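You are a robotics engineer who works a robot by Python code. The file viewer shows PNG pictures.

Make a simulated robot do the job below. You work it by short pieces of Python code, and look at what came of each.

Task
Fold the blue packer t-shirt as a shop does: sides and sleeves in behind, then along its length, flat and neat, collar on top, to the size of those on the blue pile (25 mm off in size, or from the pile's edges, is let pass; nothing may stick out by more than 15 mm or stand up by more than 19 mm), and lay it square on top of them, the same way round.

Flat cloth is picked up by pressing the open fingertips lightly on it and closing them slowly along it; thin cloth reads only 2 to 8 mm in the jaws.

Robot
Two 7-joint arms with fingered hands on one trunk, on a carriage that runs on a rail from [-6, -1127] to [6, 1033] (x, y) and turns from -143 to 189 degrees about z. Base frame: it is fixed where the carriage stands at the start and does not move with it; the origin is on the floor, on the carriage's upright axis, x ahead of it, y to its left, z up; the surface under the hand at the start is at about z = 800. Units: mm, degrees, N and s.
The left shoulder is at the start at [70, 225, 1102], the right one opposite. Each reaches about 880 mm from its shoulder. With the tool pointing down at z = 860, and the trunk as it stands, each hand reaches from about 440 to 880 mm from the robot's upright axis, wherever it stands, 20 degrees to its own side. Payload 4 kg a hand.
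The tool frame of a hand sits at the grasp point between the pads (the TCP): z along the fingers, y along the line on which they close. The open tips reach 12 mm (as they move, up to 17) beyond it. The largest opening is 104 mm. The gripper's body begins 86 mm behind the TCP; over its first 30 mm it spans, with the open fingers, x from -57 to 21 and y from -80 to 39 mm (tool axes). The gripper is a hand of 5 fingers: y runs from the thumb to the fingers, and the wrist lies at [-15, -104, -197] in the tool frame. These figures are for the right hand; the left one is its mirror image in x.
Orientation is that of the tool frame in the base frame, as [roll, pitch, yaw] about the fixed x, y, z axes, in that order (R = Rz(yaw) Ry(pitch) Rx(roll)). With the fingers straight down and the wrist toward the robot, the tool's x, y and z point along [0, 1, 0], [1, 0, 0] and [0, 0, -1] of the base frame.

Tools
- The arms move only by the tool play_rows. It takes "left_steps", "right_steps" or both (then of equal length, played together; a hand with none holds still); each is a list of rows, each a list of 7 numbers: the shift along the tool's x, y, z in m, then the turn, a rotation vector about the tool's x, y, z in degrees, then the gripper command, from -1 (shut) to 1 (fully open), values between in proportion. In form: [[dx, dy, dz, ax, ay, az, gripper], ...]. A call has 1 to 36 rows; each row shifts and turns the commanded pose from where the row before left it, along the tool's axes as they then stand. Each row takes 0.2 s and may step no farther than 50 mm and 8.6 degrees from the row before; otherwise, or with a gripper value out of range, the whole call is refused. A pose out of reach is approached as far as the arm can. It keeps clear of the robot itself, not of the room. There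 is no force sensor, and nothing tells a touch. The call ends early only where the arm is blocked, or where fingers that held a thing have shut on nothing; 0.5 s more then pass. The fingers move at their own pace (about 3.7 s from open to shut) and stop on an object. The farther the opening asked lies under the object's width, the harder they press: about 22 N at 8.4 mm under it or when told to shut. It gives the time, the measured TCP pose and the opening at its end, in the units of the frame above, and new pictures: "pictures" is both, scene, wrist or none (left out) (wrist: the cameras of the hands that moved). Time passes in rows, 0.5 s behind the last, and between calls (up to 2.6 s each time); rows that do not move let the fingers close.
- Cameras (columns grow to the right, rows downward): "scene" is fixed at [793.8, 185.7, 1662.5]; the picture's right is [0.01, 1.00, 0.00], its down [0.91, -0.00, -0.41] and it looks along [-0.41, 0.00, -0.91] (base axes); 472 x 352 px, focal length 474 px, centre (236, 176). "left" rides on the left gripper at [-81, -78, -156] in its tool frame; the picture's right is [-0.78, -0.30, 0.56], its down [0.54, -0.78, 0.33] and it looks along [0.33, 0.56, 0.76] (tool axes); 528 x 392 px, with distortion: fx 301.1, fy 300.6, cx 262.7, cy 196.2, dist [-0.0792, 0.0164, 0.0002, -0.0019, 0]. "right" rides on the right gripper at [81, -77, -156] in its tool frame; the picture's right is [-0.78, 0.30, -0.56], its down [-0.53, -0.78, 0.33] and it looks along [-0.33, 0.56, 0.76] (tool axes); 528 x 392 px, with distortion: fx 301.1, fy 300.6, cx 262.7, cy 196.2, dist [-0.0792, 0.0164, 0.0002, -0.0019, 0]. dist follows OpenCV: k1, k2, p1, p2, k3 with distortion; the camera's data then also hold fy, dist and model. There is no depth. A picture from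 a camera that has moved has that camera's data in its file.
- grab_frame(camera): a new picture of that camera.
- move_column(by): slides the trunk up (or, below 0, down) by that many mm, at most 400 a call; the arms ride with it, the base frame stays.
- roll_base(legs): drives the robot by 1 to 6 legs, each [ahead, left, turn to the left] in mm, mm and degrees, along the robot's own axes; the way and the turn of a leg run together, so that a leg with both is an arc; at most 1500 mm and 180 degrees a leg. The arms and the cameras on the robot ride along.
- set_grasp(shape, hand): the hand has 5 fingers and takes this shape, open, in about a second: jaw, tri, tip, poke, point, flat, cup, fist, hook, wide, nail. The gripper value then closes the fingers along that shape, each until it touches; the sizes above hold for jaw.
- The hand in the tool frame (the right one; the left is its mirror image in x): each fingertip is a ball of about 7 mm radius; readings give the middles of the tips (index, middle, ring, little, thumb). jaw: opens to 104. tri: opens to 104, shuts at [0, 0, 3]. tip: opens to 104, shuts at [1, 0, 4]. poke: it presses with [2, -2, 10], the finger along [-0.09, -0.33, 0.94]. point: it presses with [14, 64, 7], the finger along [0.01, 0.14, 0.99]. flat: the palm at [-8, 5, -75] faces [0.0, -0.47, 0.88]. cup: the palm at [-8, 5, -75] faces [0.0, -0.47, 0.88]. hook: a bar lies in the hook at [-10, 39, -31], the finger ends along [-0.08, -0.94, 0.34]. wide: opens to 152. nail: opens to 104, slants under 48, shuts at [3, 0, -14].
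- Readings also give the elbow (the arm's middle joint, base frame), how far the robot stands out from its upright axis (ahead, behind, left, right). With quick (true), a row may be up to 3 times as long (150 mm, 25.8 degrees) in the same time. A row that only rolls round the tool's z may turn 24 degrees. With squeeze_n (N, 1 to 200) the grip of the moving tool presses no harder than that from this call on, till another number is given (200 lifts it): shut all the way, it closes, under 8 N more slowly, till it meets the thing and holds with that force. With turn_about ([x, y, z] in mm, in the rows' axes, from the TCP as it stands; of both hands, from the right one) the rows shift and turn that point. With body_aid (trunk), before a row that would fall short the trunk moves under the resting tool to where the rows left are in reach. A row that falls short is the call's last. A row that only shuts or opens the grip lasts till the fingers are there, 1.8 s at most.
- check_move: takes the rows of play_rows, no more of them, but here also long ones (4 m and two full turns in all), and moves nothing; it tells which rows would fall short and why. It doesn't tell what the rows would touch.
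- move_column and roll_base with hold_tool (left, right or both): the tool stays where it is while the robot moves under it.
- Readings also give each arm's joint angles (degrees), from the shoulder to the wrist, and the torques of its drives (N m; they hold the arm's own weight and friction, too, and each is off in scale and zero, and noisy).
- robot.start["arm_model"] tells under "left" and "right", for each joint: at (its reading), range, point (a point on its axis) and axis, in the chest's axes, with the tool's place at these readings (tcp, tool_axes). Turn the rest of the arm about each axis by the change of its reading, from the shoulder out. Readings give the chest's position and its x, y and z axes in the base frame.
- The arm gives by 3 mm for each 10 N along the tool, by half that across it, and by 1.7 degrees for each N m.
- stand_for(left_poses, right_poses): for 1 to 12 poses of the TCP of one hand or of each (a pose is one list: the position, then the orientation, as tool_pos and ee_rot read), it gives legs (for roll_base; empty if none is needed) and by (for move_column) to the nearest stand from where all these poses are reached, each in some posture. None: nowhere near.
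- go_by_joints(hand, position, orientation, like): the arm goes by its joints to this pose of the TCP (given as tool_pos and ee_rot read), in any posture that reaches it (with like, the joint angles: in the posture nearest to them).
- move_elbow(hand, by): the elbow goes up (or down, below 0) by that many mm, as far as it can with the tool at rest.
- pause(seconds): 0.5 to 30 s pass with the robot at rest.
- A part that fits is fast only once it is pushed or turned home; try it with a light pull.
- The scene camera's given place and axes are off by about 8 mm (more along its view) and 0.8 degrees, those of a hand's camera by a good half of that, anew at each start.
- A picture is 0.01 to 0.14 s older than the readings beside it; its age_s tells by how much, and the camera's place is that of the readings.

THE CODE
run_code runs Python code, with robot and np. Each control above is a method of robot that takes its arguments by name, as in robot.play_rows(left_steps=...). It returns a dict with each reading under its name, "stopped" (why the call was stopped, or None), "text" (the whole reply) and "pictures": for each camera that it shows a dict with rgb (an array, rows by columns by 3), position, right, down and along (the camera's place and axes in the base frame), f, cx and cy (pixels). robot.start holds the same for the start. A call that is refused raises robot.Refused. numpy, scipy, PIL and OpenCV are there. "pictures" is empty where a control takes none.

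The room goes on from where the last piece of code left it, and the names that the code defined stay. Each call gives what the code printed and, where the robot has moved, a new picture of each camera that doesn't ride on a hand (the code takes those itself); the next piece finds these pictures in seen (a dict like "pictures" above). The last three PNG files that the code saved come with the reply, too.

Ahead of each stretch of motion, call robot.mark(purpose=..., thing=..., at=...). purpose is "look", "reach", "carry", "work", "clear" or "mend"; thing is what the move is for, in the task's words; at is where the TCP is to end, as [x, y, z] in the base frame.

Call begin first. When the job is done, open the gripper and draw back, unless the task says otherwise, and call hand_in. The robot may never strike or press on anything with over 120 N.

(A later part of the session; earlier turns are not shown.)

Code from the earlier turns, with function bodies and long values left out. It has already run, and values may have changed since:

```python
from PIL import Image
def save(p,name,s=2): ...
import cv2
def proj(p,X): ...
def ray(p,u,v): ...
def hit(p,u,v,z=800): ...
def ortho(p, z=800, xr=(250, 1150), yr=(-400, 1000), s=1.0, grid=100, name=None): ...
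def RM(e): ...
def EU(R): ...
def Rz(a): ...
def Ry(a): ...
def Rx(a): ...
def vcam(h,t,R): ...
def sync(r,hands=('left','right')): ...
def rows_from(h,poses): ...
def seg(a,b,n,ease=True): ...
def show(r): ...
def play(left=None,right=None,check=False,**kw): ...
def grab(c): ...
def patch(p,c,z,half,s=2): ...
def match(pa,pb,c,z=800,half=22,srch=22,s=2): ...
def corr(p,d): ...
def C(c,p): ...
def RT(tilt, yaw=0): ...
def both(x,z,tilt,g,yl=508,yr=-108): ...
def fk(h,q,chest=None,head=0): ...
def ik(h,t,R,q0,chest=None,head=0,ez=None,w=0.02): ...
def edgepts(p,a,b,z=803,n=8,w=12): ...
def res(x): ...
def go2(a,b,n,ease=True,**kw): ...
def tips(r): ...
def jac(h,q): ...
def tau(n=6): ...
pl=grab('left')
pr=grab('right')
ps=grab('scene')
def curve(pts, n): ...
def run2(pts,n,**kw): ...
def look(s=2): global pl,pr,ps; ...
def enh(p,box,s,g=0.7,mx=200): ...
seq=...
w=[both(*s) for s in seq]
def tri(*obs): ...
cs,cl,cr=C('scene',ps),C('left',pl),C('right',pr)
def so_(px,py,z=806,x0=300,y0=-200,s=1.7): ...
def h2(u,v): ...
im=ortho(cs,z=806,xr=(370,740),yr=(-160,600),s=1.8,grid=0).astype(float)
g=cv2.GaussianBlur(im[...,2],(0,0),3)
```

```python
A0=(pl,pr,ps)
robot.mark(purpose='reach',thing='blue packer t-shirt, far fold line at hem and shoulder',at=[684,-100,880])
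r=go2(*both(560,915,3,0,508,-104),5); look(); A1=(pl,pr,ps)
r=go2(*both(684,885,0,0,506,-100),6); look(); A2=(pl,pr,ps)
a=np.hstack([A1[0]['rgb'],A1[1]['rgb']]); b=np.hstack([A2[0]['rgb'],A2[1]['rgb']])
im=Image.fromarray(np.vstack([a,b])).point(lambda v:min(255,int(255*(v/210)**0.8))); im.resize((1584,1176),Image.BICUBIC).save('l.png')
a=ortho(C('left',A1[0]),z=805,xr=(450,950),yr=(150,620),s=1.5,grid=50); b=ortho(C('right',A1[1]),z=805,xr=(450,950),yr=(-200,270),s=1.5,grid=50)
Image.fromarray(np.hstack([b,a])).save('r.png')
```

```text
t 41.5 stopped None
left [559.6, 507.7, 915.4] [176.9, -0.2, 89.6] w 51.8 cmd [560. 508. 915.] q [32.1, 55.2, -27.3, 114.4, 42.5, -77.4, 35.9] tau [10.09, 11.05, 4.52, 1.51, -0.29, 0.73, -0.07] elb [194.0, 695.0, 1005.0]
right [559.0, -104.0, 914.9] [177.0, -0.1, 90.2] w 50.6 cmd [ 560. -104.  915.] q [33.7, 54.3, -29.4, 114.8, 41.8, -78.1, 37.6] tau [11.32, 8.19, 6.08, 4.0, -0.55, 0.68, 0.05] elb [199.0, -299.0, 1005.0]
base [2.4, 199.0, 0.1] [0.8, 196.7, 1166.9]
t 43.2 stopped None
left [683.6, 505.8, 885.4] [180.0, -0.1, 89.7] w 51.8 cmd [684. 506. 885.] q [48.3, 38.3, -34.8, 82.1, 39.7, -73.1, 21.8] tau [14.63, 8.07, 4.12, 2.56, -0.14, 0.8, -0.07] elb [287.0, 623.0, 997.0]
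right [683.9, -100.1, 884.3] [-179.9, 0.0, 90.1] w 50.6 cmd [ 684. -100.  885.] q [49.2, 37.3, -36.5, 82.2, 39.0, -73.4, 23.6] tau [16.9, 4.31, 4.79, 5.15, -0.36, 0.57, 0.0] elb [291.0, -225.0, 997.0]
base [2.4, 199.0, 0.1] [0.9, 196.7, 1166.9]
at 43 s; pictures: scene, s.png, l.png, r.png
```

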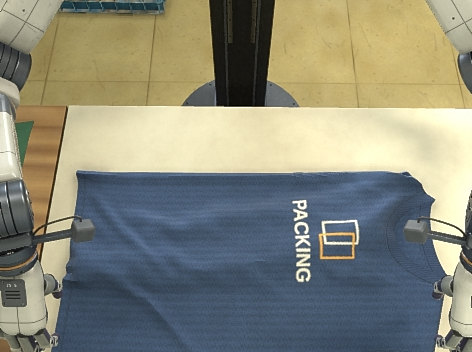

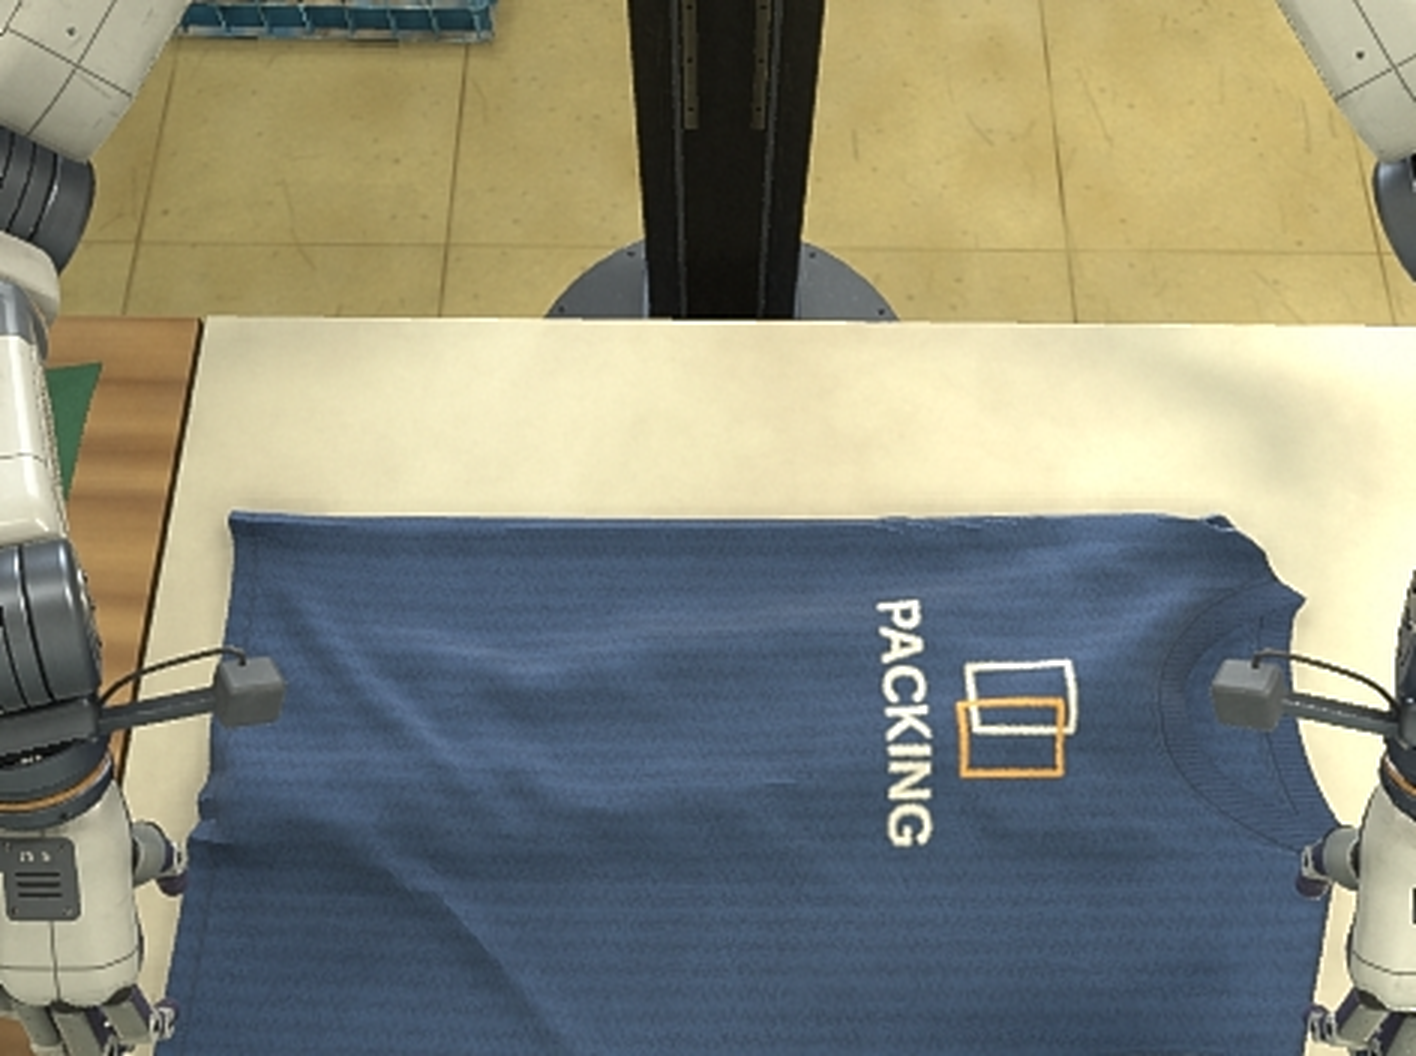

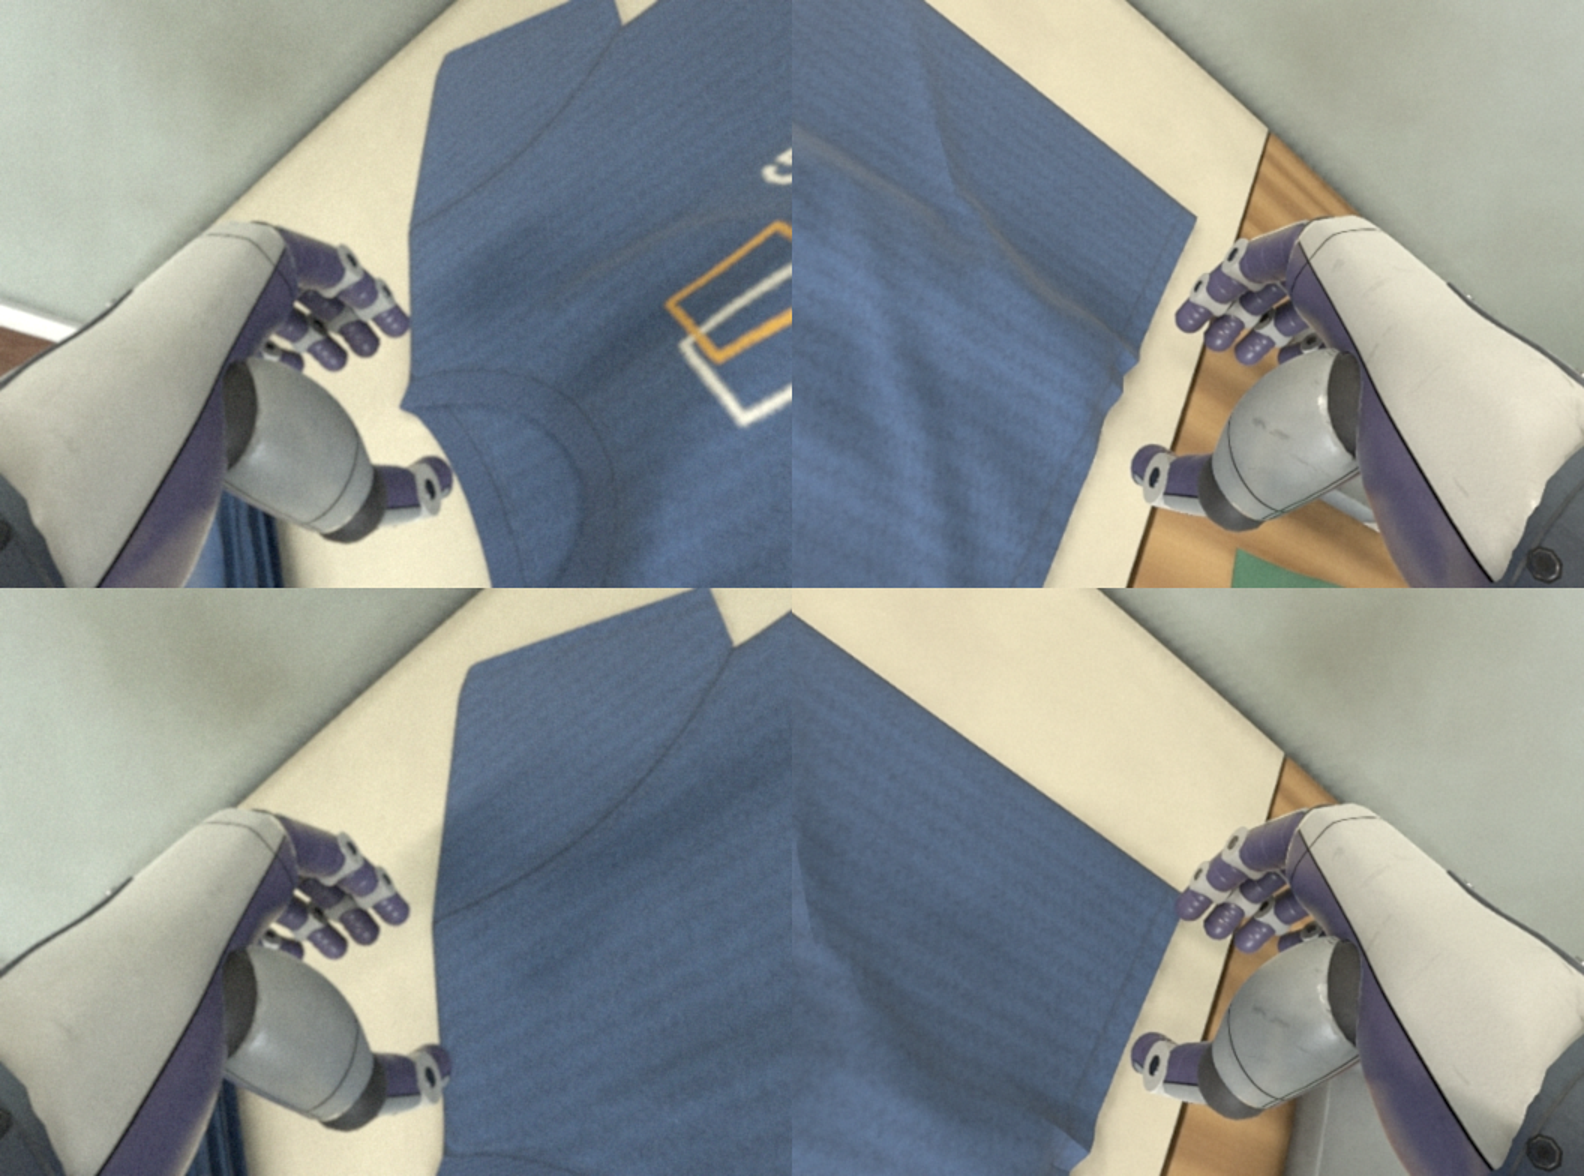

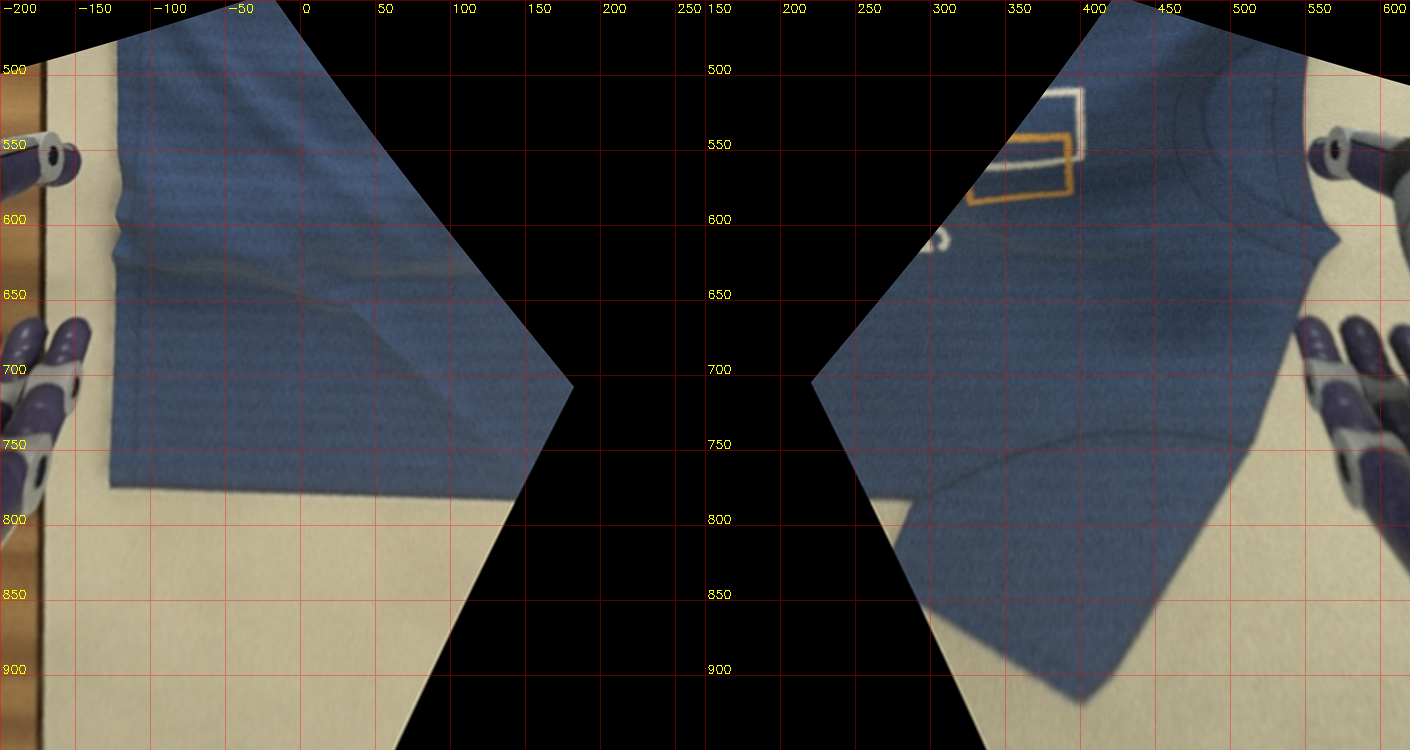

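```python
r=run2([[684,885,0,0,506,-100],[684,830,0,-0.15,506,-101],[684,811,0,-0.15,506,-101]],8); tips(r)
if max(r['left_tool_pos'][2],r['right_tool_pos'][2])<816 and min(r['left_tool_pos'][2],r['right_tool_pos'][2])>812:
    robot.mark(purpose='work',thing='blue packer t-shirt: pinch the far fold line',at=[684,-101,812])
    w=[both(684,811,0,float(g),506,-101) for g in list(np.linspace(-0.15,-1,9)[1:])+[-1,-1,-1]]
    r=play(left=[a for a,b in w],right=[b for a,b in w]); tips(r)
look()
```

```text
t 45.3 stopped None
left [683.7, 505.9, 815.0] [179.5, -0.1, 89.7] w 43.9 cmd [684. 506. 811.] q [42.7, 36.4, -35.7, 77.4, 36.5, -64.1, 21.3] tau [11.93, 7.54, 2.87, 1.86, 0.04, 0.14, -0.16] elb [274.0, 613.0, 972.0]
right [683.3, -101.3, 813.5] [179.8, 0.0, 90.1] w 44.9 cmd [ 684. -101.  811.] q [43.5, 35.6, -37.4, 77.6, 35.8, -64.4, 23.2] tau [13.1, 5.03, 3.48, 5.09, -0.16, 0.22, 0.12] elb [277.0, -217.0, 972.0]
base [2.4, 199.0, 0.1] [-0.2, 196.6, 1167.0]
left tips [[-5.9, 29.5, 4.5], [11.3, 29.0, 4.2], [27.8, 29.8, -0.1], [42.0, 31.5, -11.9], [0.0, -30.5, 2.4]] z [803.7 804.1 808.4 820.2 805.3]
right tips [[5.7, 28.9, 3.8], [-10.7, 28.6, 4.8], [-26.4, 30.3, 0.6], [-42.6, 32.3, -12.1], [-0.2, -30.2, 2.8]] z [802.8 801.8 806.  818.7 803.6]
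t 48.3 stopped None
left [683.5, 505.3, 815.2] [179.5, 0.0, 89.7] w 5.1 cmd [684. 506. 811.] q [42.7, 36.4, -35.7, 77.5, 36.5, -64.1, 21.3] tau [11.48, 7.66, 2.75, 1.63, -0.04, 0.03, -0.22] elb [274.0, 613.0, 972.0]
right [682.6, -101.8, 813.7] [179.8, 0.0, 90.0] w 6.0 cmd [ 684. -101.  811.] q [43.5, 35.6, -37.4, 77.7, 35.8, -64.5, 23.2] tau [13.44, 4.71, 3.29, 4.37, -0.08, 0.15, -0.03] elb [277.0, -217.0, 972.0]
base [2.4, 199.0, 0.1] [-0.6, 196.4, 1166.9]
left tips [[-5.3, 11.1, 3.4], [11.1, 9.1, 3.4], [28.2, 5.7, 1.0], [43.2, 8.2, -12.1], [-2.1, -3.6, -0.1]] z [804.9 804.9 807.2 820.4 808.3]
right tips [[6.2, 11.6, 4.6], [-11.6, 10.1, 2.8], [-26.8, 5.8, 0.5], [-42.7, 7.5, -12.2], [1.4, -3.4, 1.3]] z [802.1 803.9 806.2 818.9 805.4]
at 48 s; pictures: scene, l.png, r.png, s.png
```

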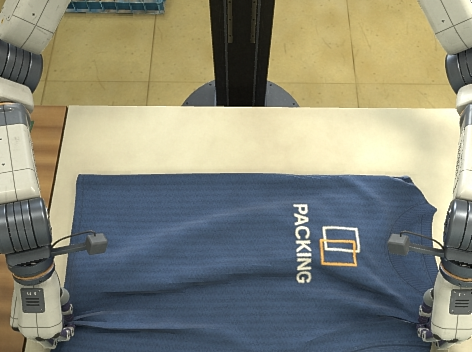

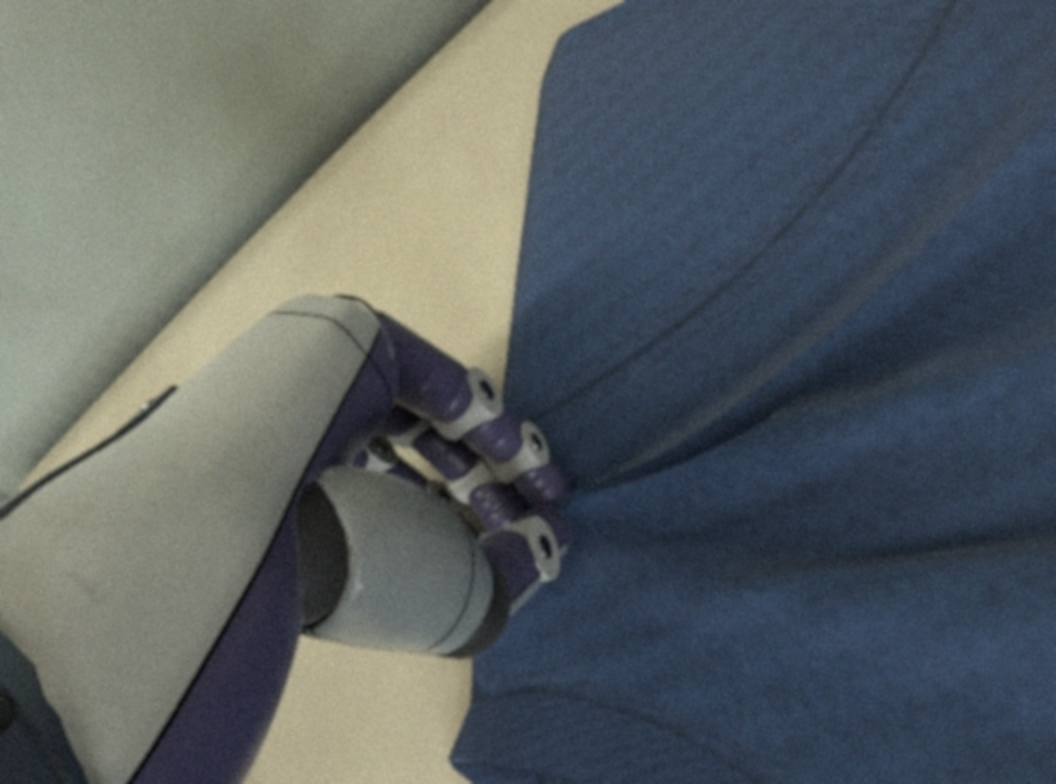

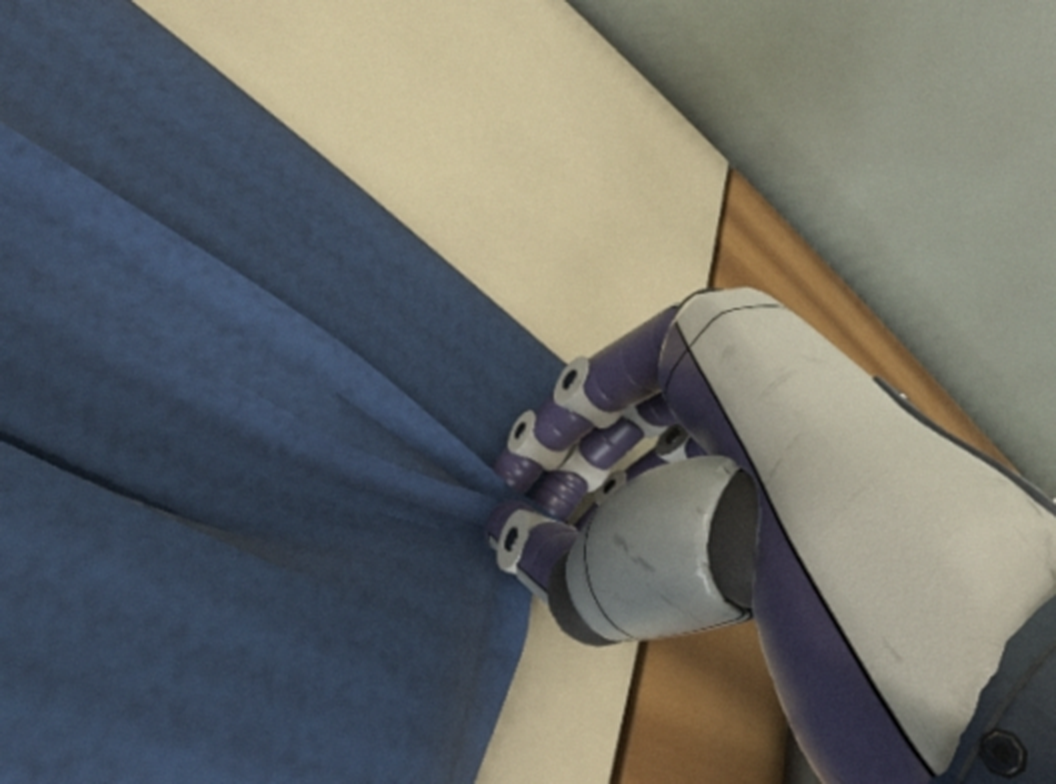

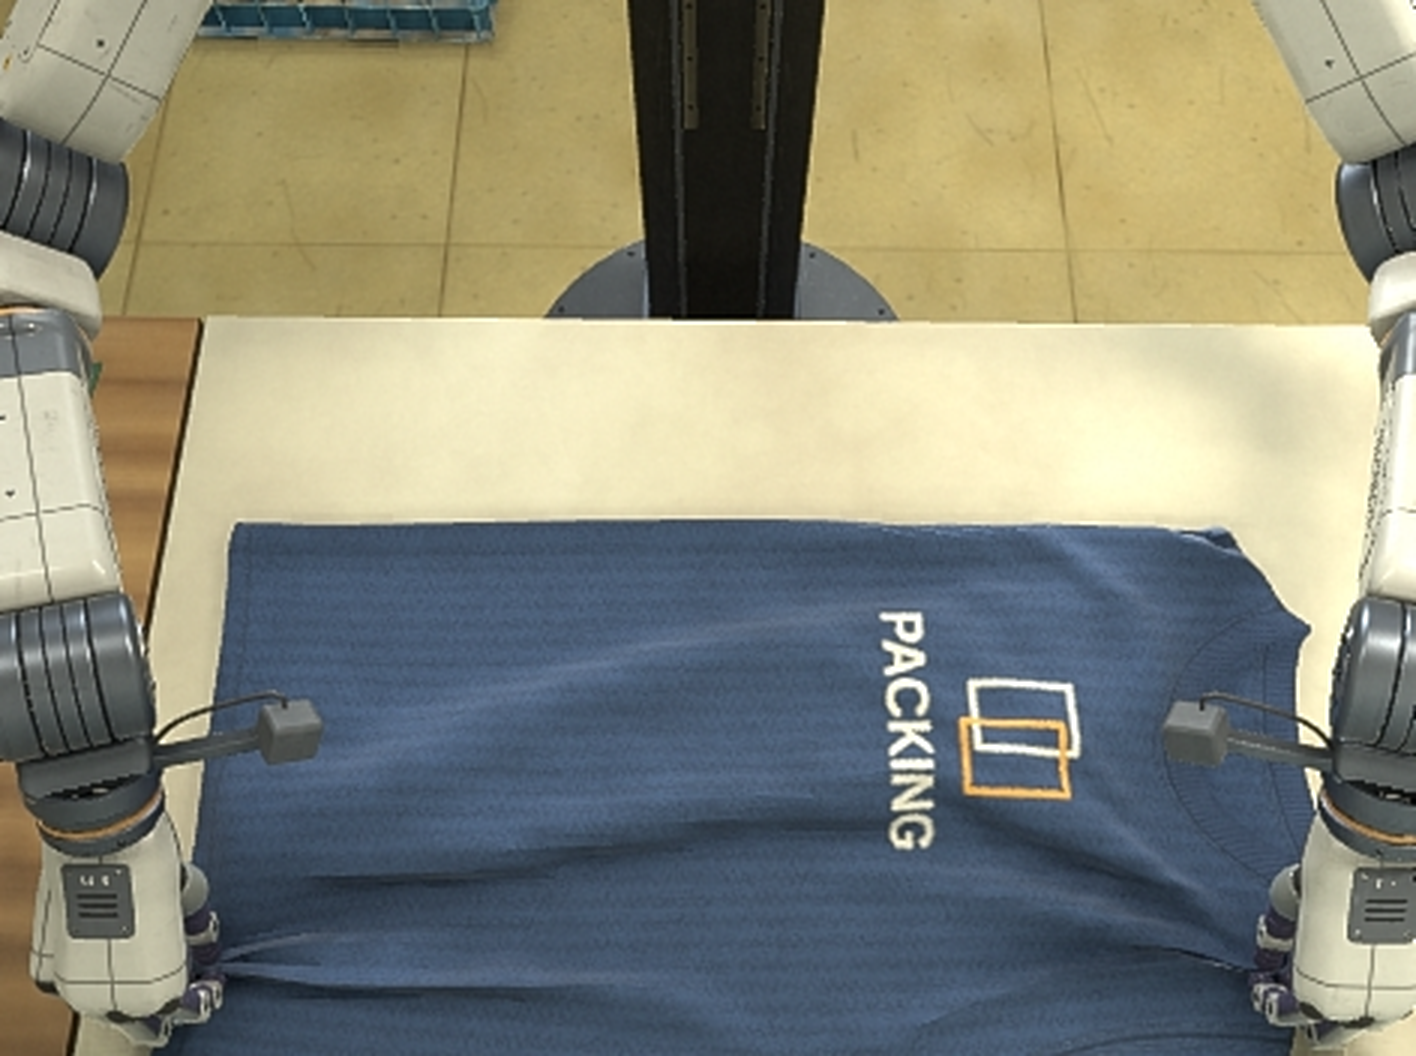

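```python
robot.mark(purpose='work',thing='blue packer t-shirt: fold the far side and sleeve in behind',at=[478,-105,1050])
r=run2([[684,811,0,-1,506,-101],[672,842,0,-1,508,-103],[580,945,0,-1,510,-105],[480,1050,0,-1,511,-106]],17); look()
```

```text
t 52.2 stopped None
left [479.2, 511.8, 1050.1] [179.9, 0.0, 89.8] w 0.5 cmd [ 480.  511. 1050.] q [43.6, 62.4, -17.0, 127.0, 62.5, -99.1, 40.4] tau [9.21, 10.07, 3.84, -0.36, -0.23, 0.62, -0.16] elb [198.0, 720.0, 1061.0]
right [479.3, -106.2, 1049.9] [-180.0, 0.1, 90.0] w 3.9 cmd [ 480. -106. 1050.] q [46.3, 60.3, -19.8, 127.5, 61.3, -100.8, 42.2] tau [11.17, 7.08, 4.4, 0.75, -0.46, 0.5, -0.05] elb [209.0, -321.0, 1059.0]
base [2.4, 199.0, 0.1] [1.0, 196.8, 1165.9]
at 54 s; pictures: scene, l.png, r.png, s.png
```

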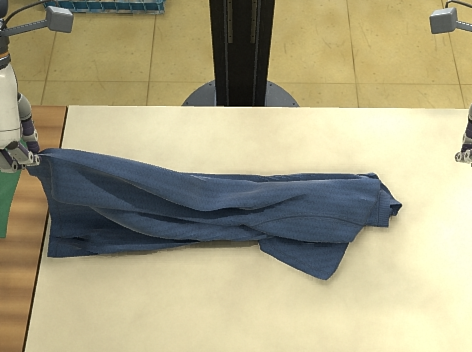

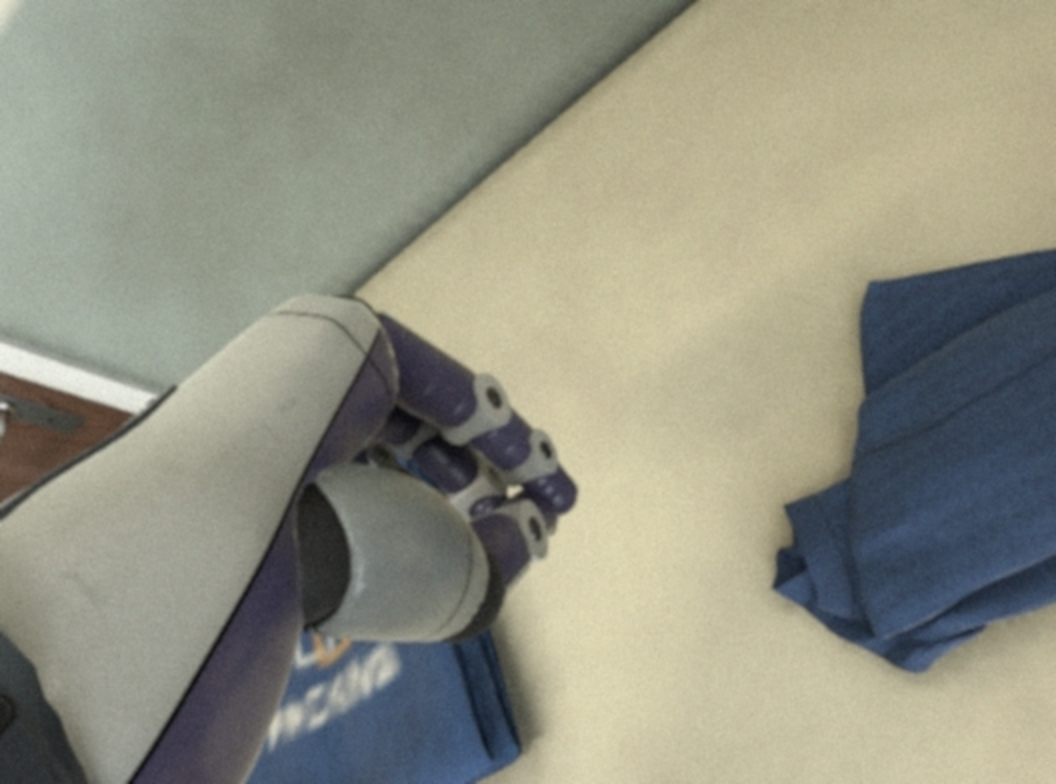

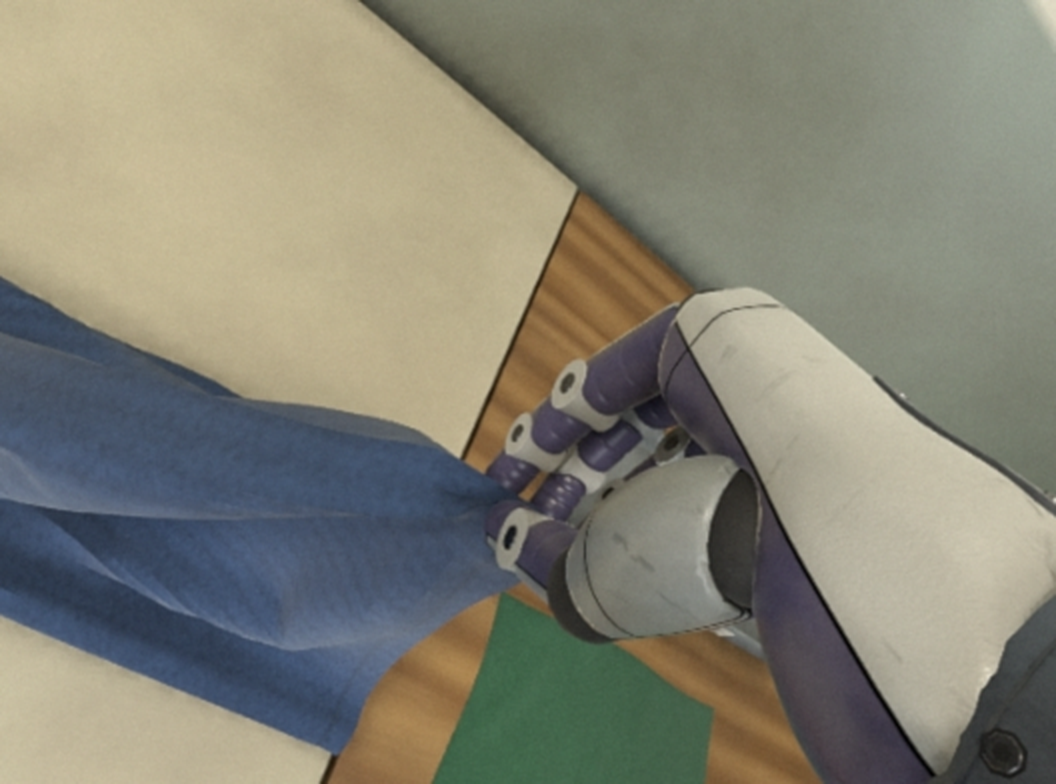

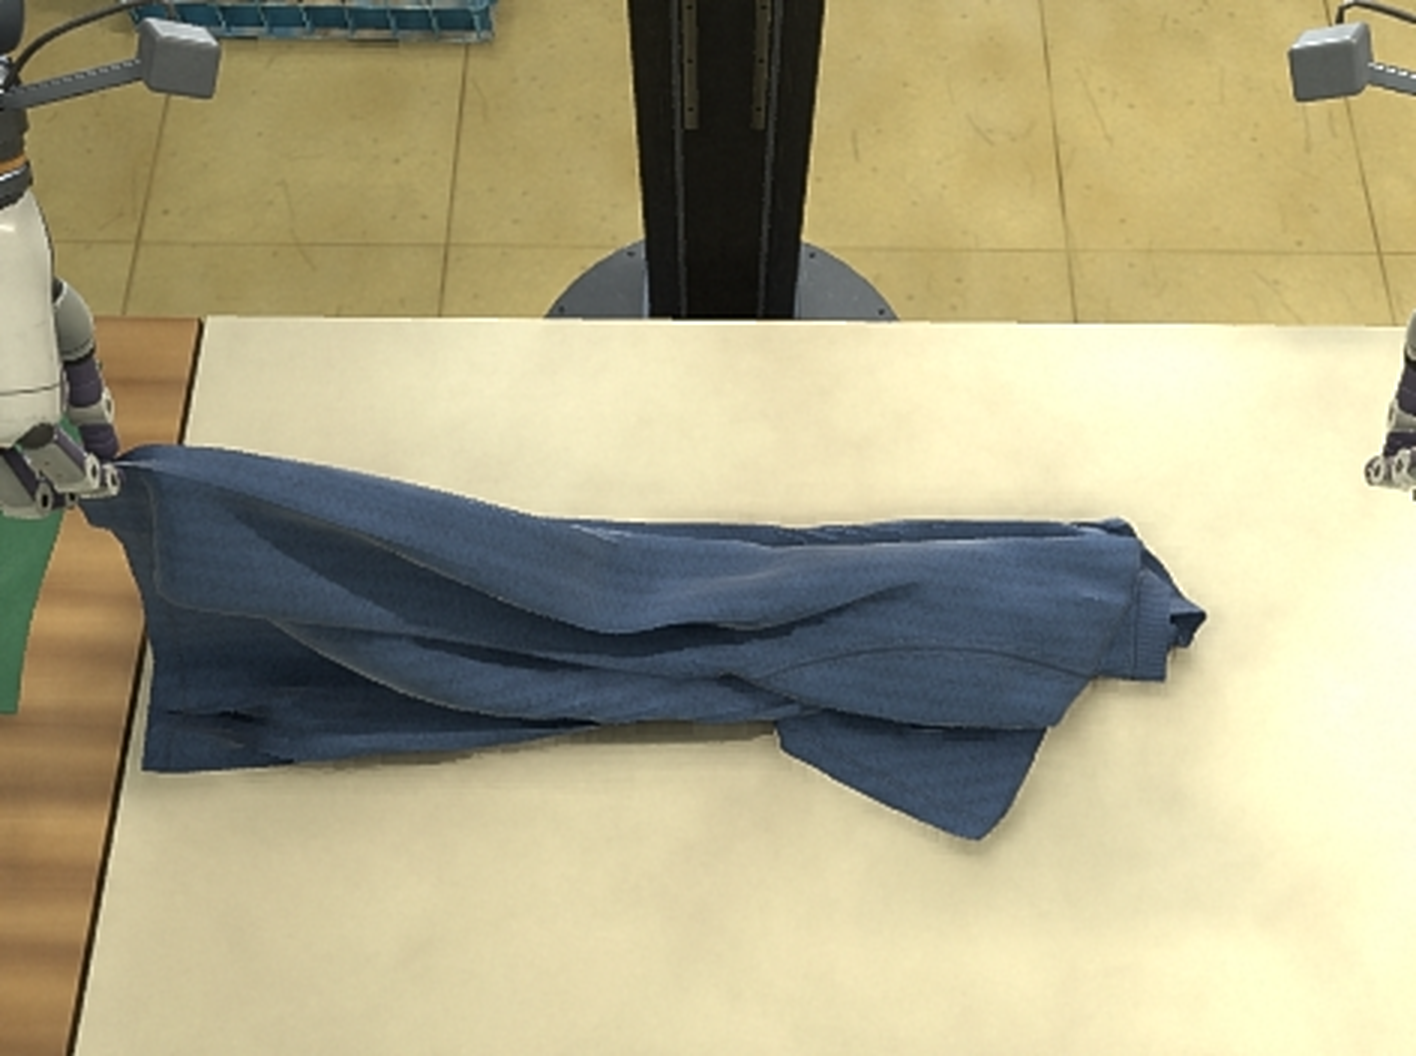

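```python
tips(r)
B0=(pl,pr,ps)
def avg(c,n=6):
    ps_=[robot.grab_frame(camera=c)['pictures'][c] for i in range(n)]
    p=dict(ps_[0]); p['rgb']=np.clip(np.mean([q['rgb'].astype(float) for q in ps_],0)+.5,0,255).astype(np.uint8); return p
pl=avg('left'); ps=avg('scene')
def stretch(im,lo=20,hi=150): return np.clip((np.asarray(im).astype(float)-lo)/(hi-lo)*255,0,255).astype(np.uint8)
def crop(p,box,s,name,lo=20,hi=150):
    im=Image.fromarray(stretch(p['rgb'],lo,hi)).crop(box); im.resize((im.width*s,im.height*s),Image.BICUBIC).save(name)
crop(pl,(370,110,528,350),5,'l.png',10,120)
Image.fromarray(stretch(ortho(C('scene',ps),z=815,xr=(380,640),yr=(150,550),s=3.5,grid=50))).save('s.png')
Image.fromarray(stretch(ortho(C('scene',ps),z=808,xr=(330,640),yr=(-200,250),s=3,grid=50))).save('r.png')
```

```text
left tips [[-8.3, 7.4, 3.6], [11.2, 2.4, 1.5], [27.5, 2.0, 1.1], [43.4, 3.8, -11.4], [-1.4, 3.4, -0.7]] z [1039.5 1041.6 1042.  1054.5 1043.8]
right tips [[6.6, 10.5, 4.7], [-10.4, 8.5, 3.8], [-27.1, 2.8, 0.5], [-42.5, 4.7, -11.8], [1.8, -4.6, 0.7]] z [1038.2 1039.1 1042.4 1054.8 1042.2]
at 54 s; pictures: l.png, s.png, r.png
```

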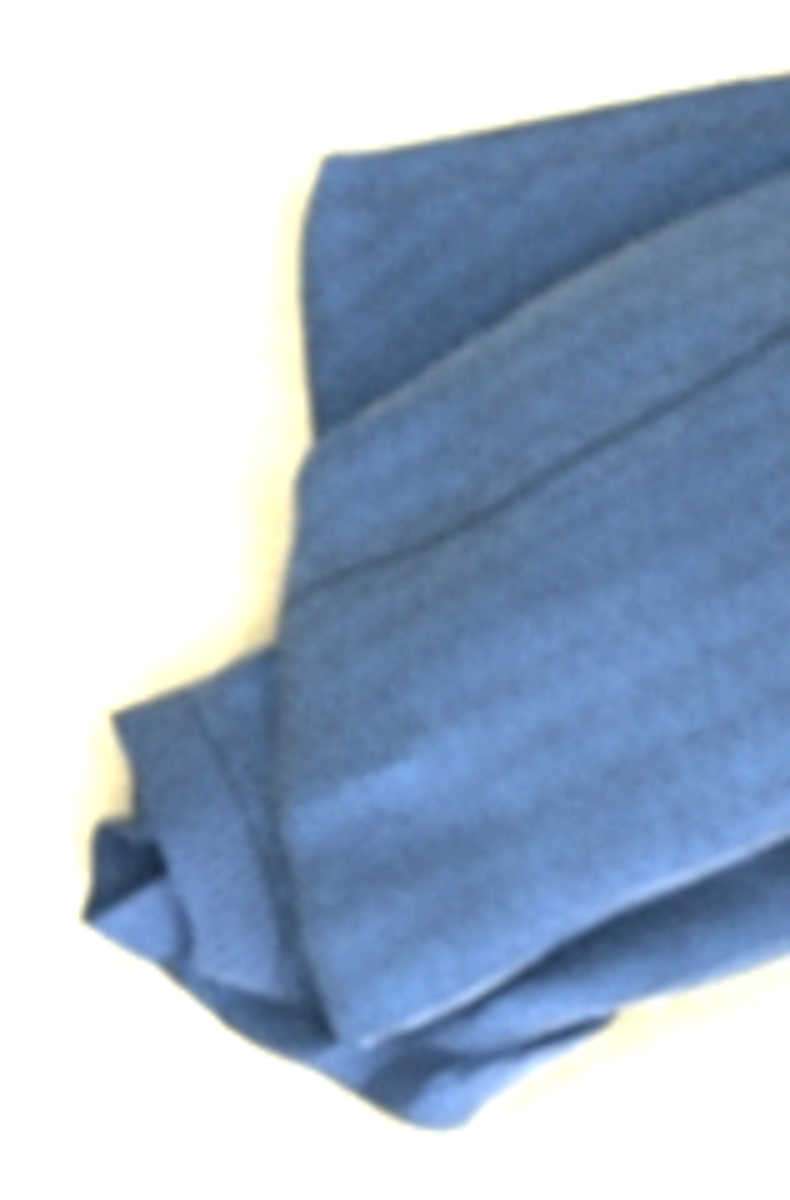

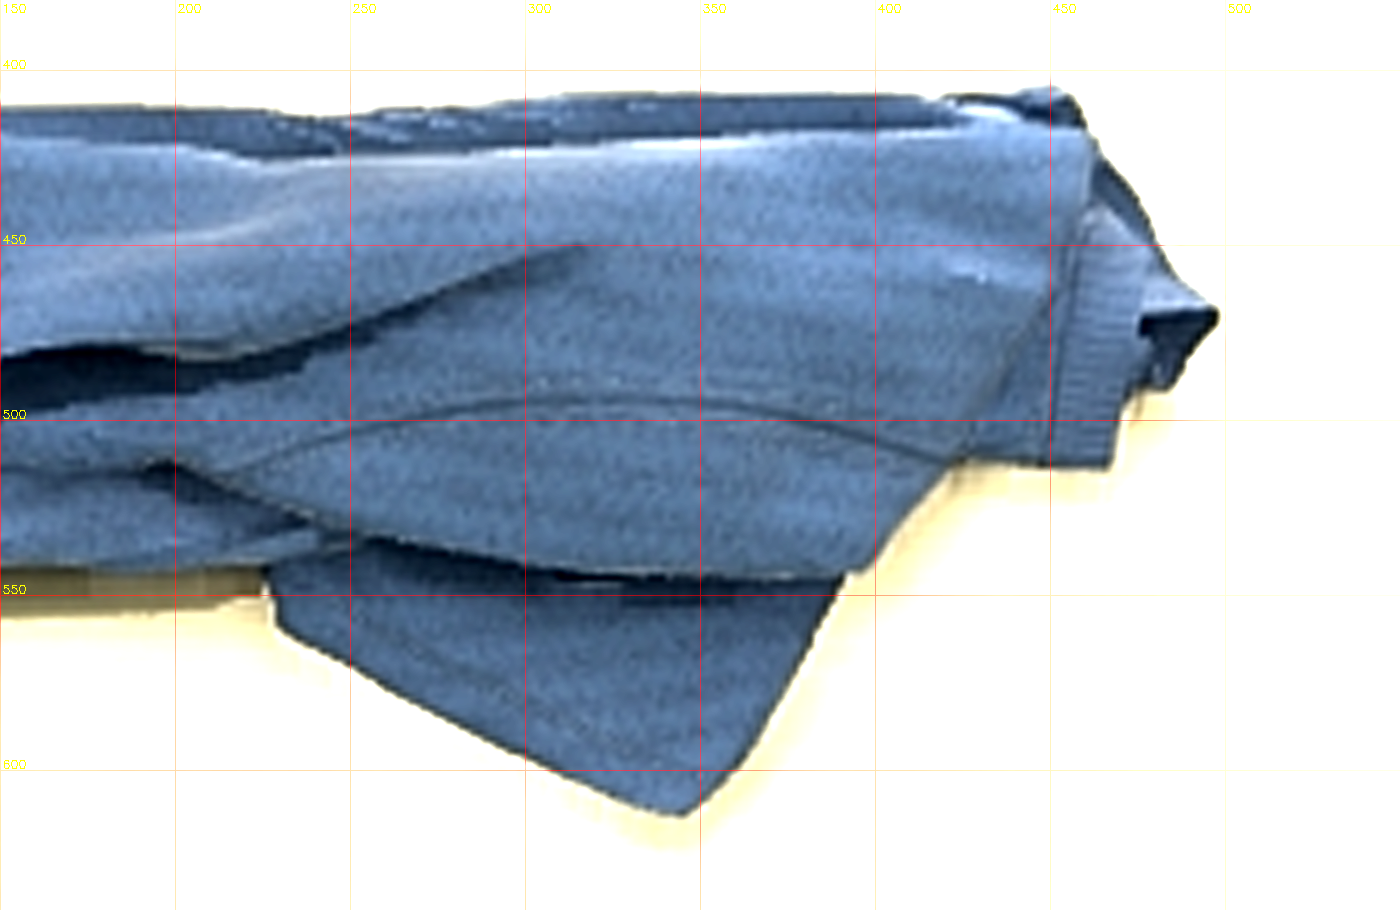

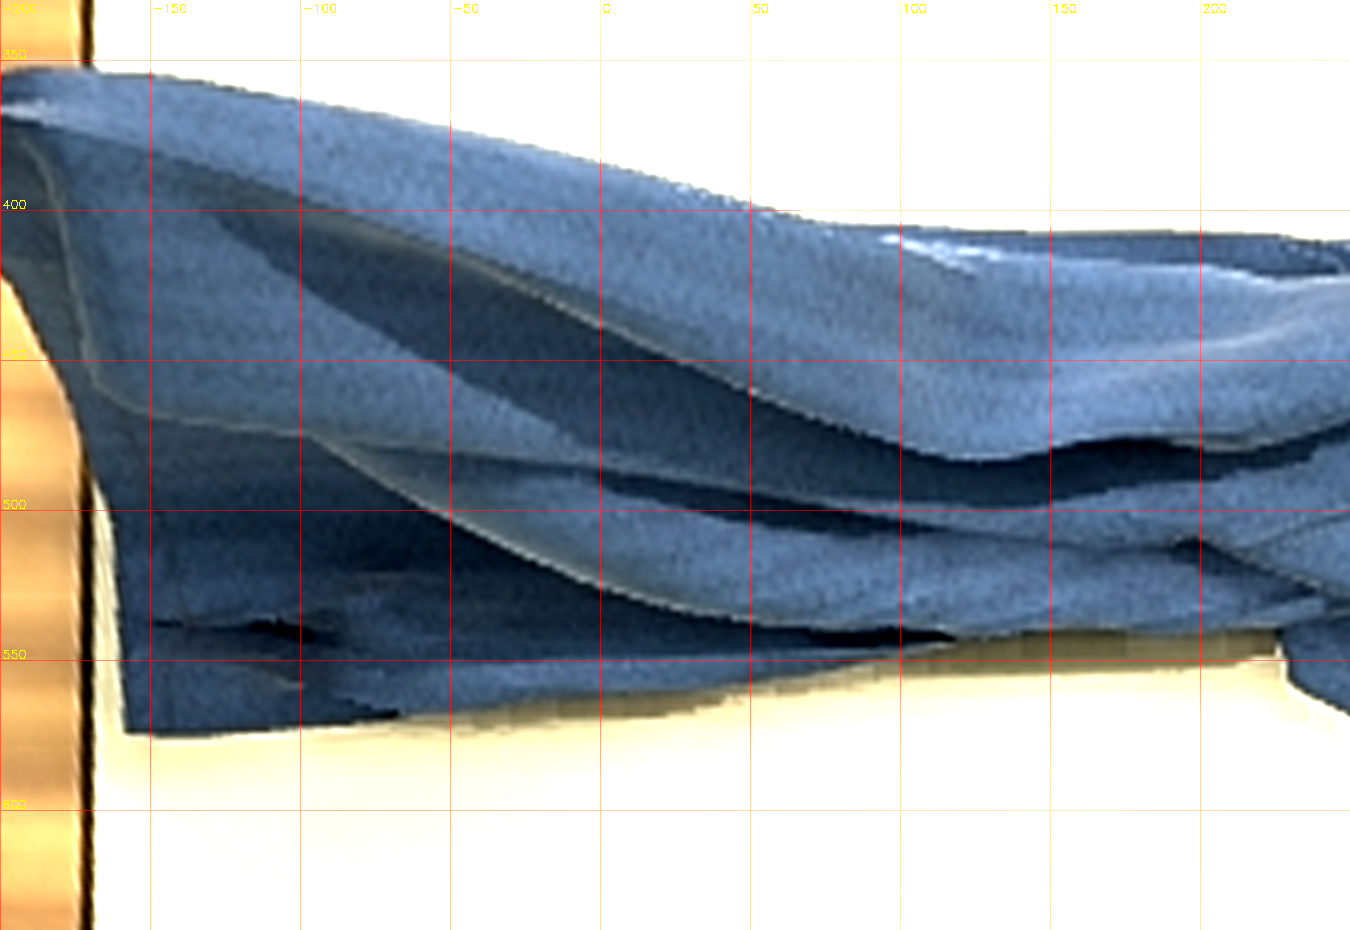

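```python
cs,cl,cr=C('scene',ps),C('left',pl),C('right',pr)
S_=lambda px,py: proj(cs,[380+py/3.5,150+px/3.5,815])
L_=lambda u,v:(370+(u+.5)/5-.5,110+(v+.5)/5-.5)
for n,a,b in [('top fold corner',(1088,135),(340,1043)),('shoulder pt',(950,458),(285,605)),('sleeve fold corner',(862,570),(298,478)),('near sleeve tip',(684,816),(325,156)),('collar fold',(1112,468),(113,714)),('collar tip near',(1218,315),(84,918)),('near crease corner',(1055,88),(435,1128))]:
    print(n,tri((cs,*S_(*a)),(cl,*L_(*b))))
print('near hem crease corner',hit(cr,*h2(345,755),810))
for uv in [(160,597),(85,520)]:
    print([np.round(hit(cs,uv[0]/3,uv[1]/3,z)).tolist() for z in (960,980,1000,1020)])
```

```text
top fold corner (array([423.8, 458.6, 825.7]), np.float64(1.3))
shoulder pt (array([513. , 419. , 822.1]), np.float64(0.5))
sleeve fold corner (array([541.7, 397.9, 810.4]), np.float64(0.5))
near sleeve tip (array([612.4, 345. , 813.4]), np.float64(0.9))
collar fold (array([512.8, 467.5, 813. ]), np.float64(0.9))
collar tip near (array([471.5, 496.5, 819. ]), np.float64(0.1))
near crease corner (array([402.9, 453. , 810.1]), np.float64(0.0))
near hem crease corner [ 400.63257557 -174.49553029  810.        ]
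[[521.0, -102.0, 960.0], [529.0, -94.0, 980.0], [537.0, -86.0, 1000.0], [545.0, -78.0, 1020.0]]
[[478.0, -150.0, 960.0], [486.0, -140.0, 980.0], [495.0, -131.0, 1000.0], [504.0, -121.0, 1020.0]]
at 54 s; pictures: none, as the robot has not moved
```

```python
def one(h,pts,n,**kw):
    # pts rows: x,y,z,tilt,yaw,g
    from scipy.interpolate import PchipInterpolator
    pts=np.array(pts,float); d=np.r_[0,np.cumsum(np.linalg.norm(np.diff(pts[:,:3],axis=0),axis=1)+np.abs(np.diff(pts[:,4]))*2+1e-3)]
    s=np.arange(1,n+1)/n; s=0.5*s+0.5*(3*s*s-2*s**3); c=PchipInterpolator(d/d[-1],pts)(s)
    return [(q[:3],RT(q[3],q[4]),float(np.clip(q[5],-1,1))) for q in c]
robot.mark(purpose='mend',thing='blue packer t-shirt, dropped far shoulder',at=[538,387,822])
r=play(left=one('left',[[480,511,1050,0,0,-1],[525,415,915,0,0,-0.3],[538,387,850,0,0,-0.3]],9)); tips(r); look()
```

```text
t 55.8 stopped None
left [537.1, 387.0, 849.5] [180.0, -0.1, 89.7] w 35.9 cmd [538. 387. 850.] q [33.6, 40.8, -41.8, 116.7, 26.6, -84.9, 48.2] tau [10.74, 6.34, 3.95, 2.11, -0.39, 0.61, -0.07] elb [231.0, 634.0, 952.9]
right [479.6, -106.0, 1049.6] [-179.9, 0.1, 90.1] w 3.9 cmd [ 480. -106. 1050.] q [46.3, 60.3, -19.8, 127.4, 61.3, -100.8, 42.2] tau [10.22, 7.56, 5.68, 1.34, -0.46, 0.56, 0.06] elb [209.0, -321.0, 1059.0]
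base [2.4, 199.0, 0.1] [1.1, 196.8, 1165.9]
left tips [[-5.8, 25.5, 4.4], [11.1, 24.7, 4.2], [26.8, 25.6, 0.8], [42.8, 28.3, -11.7], [-0.6, -26.1, 2.7]] z [838.1 838.3 841.7 854.3 839.8]
right tips [[6.6, 10.5, 4.7], [-10.4, 8.5, 3.8], [-27.1, 2.8, 0.5], [-42.5, 4.7, -11.8], [1.8, -4.6, 0.7]] z [1037.9 1038.8 1042.1 1054.5 1041.9]
at 56 s; pictures: scene, l.png, r.png, s.png
```

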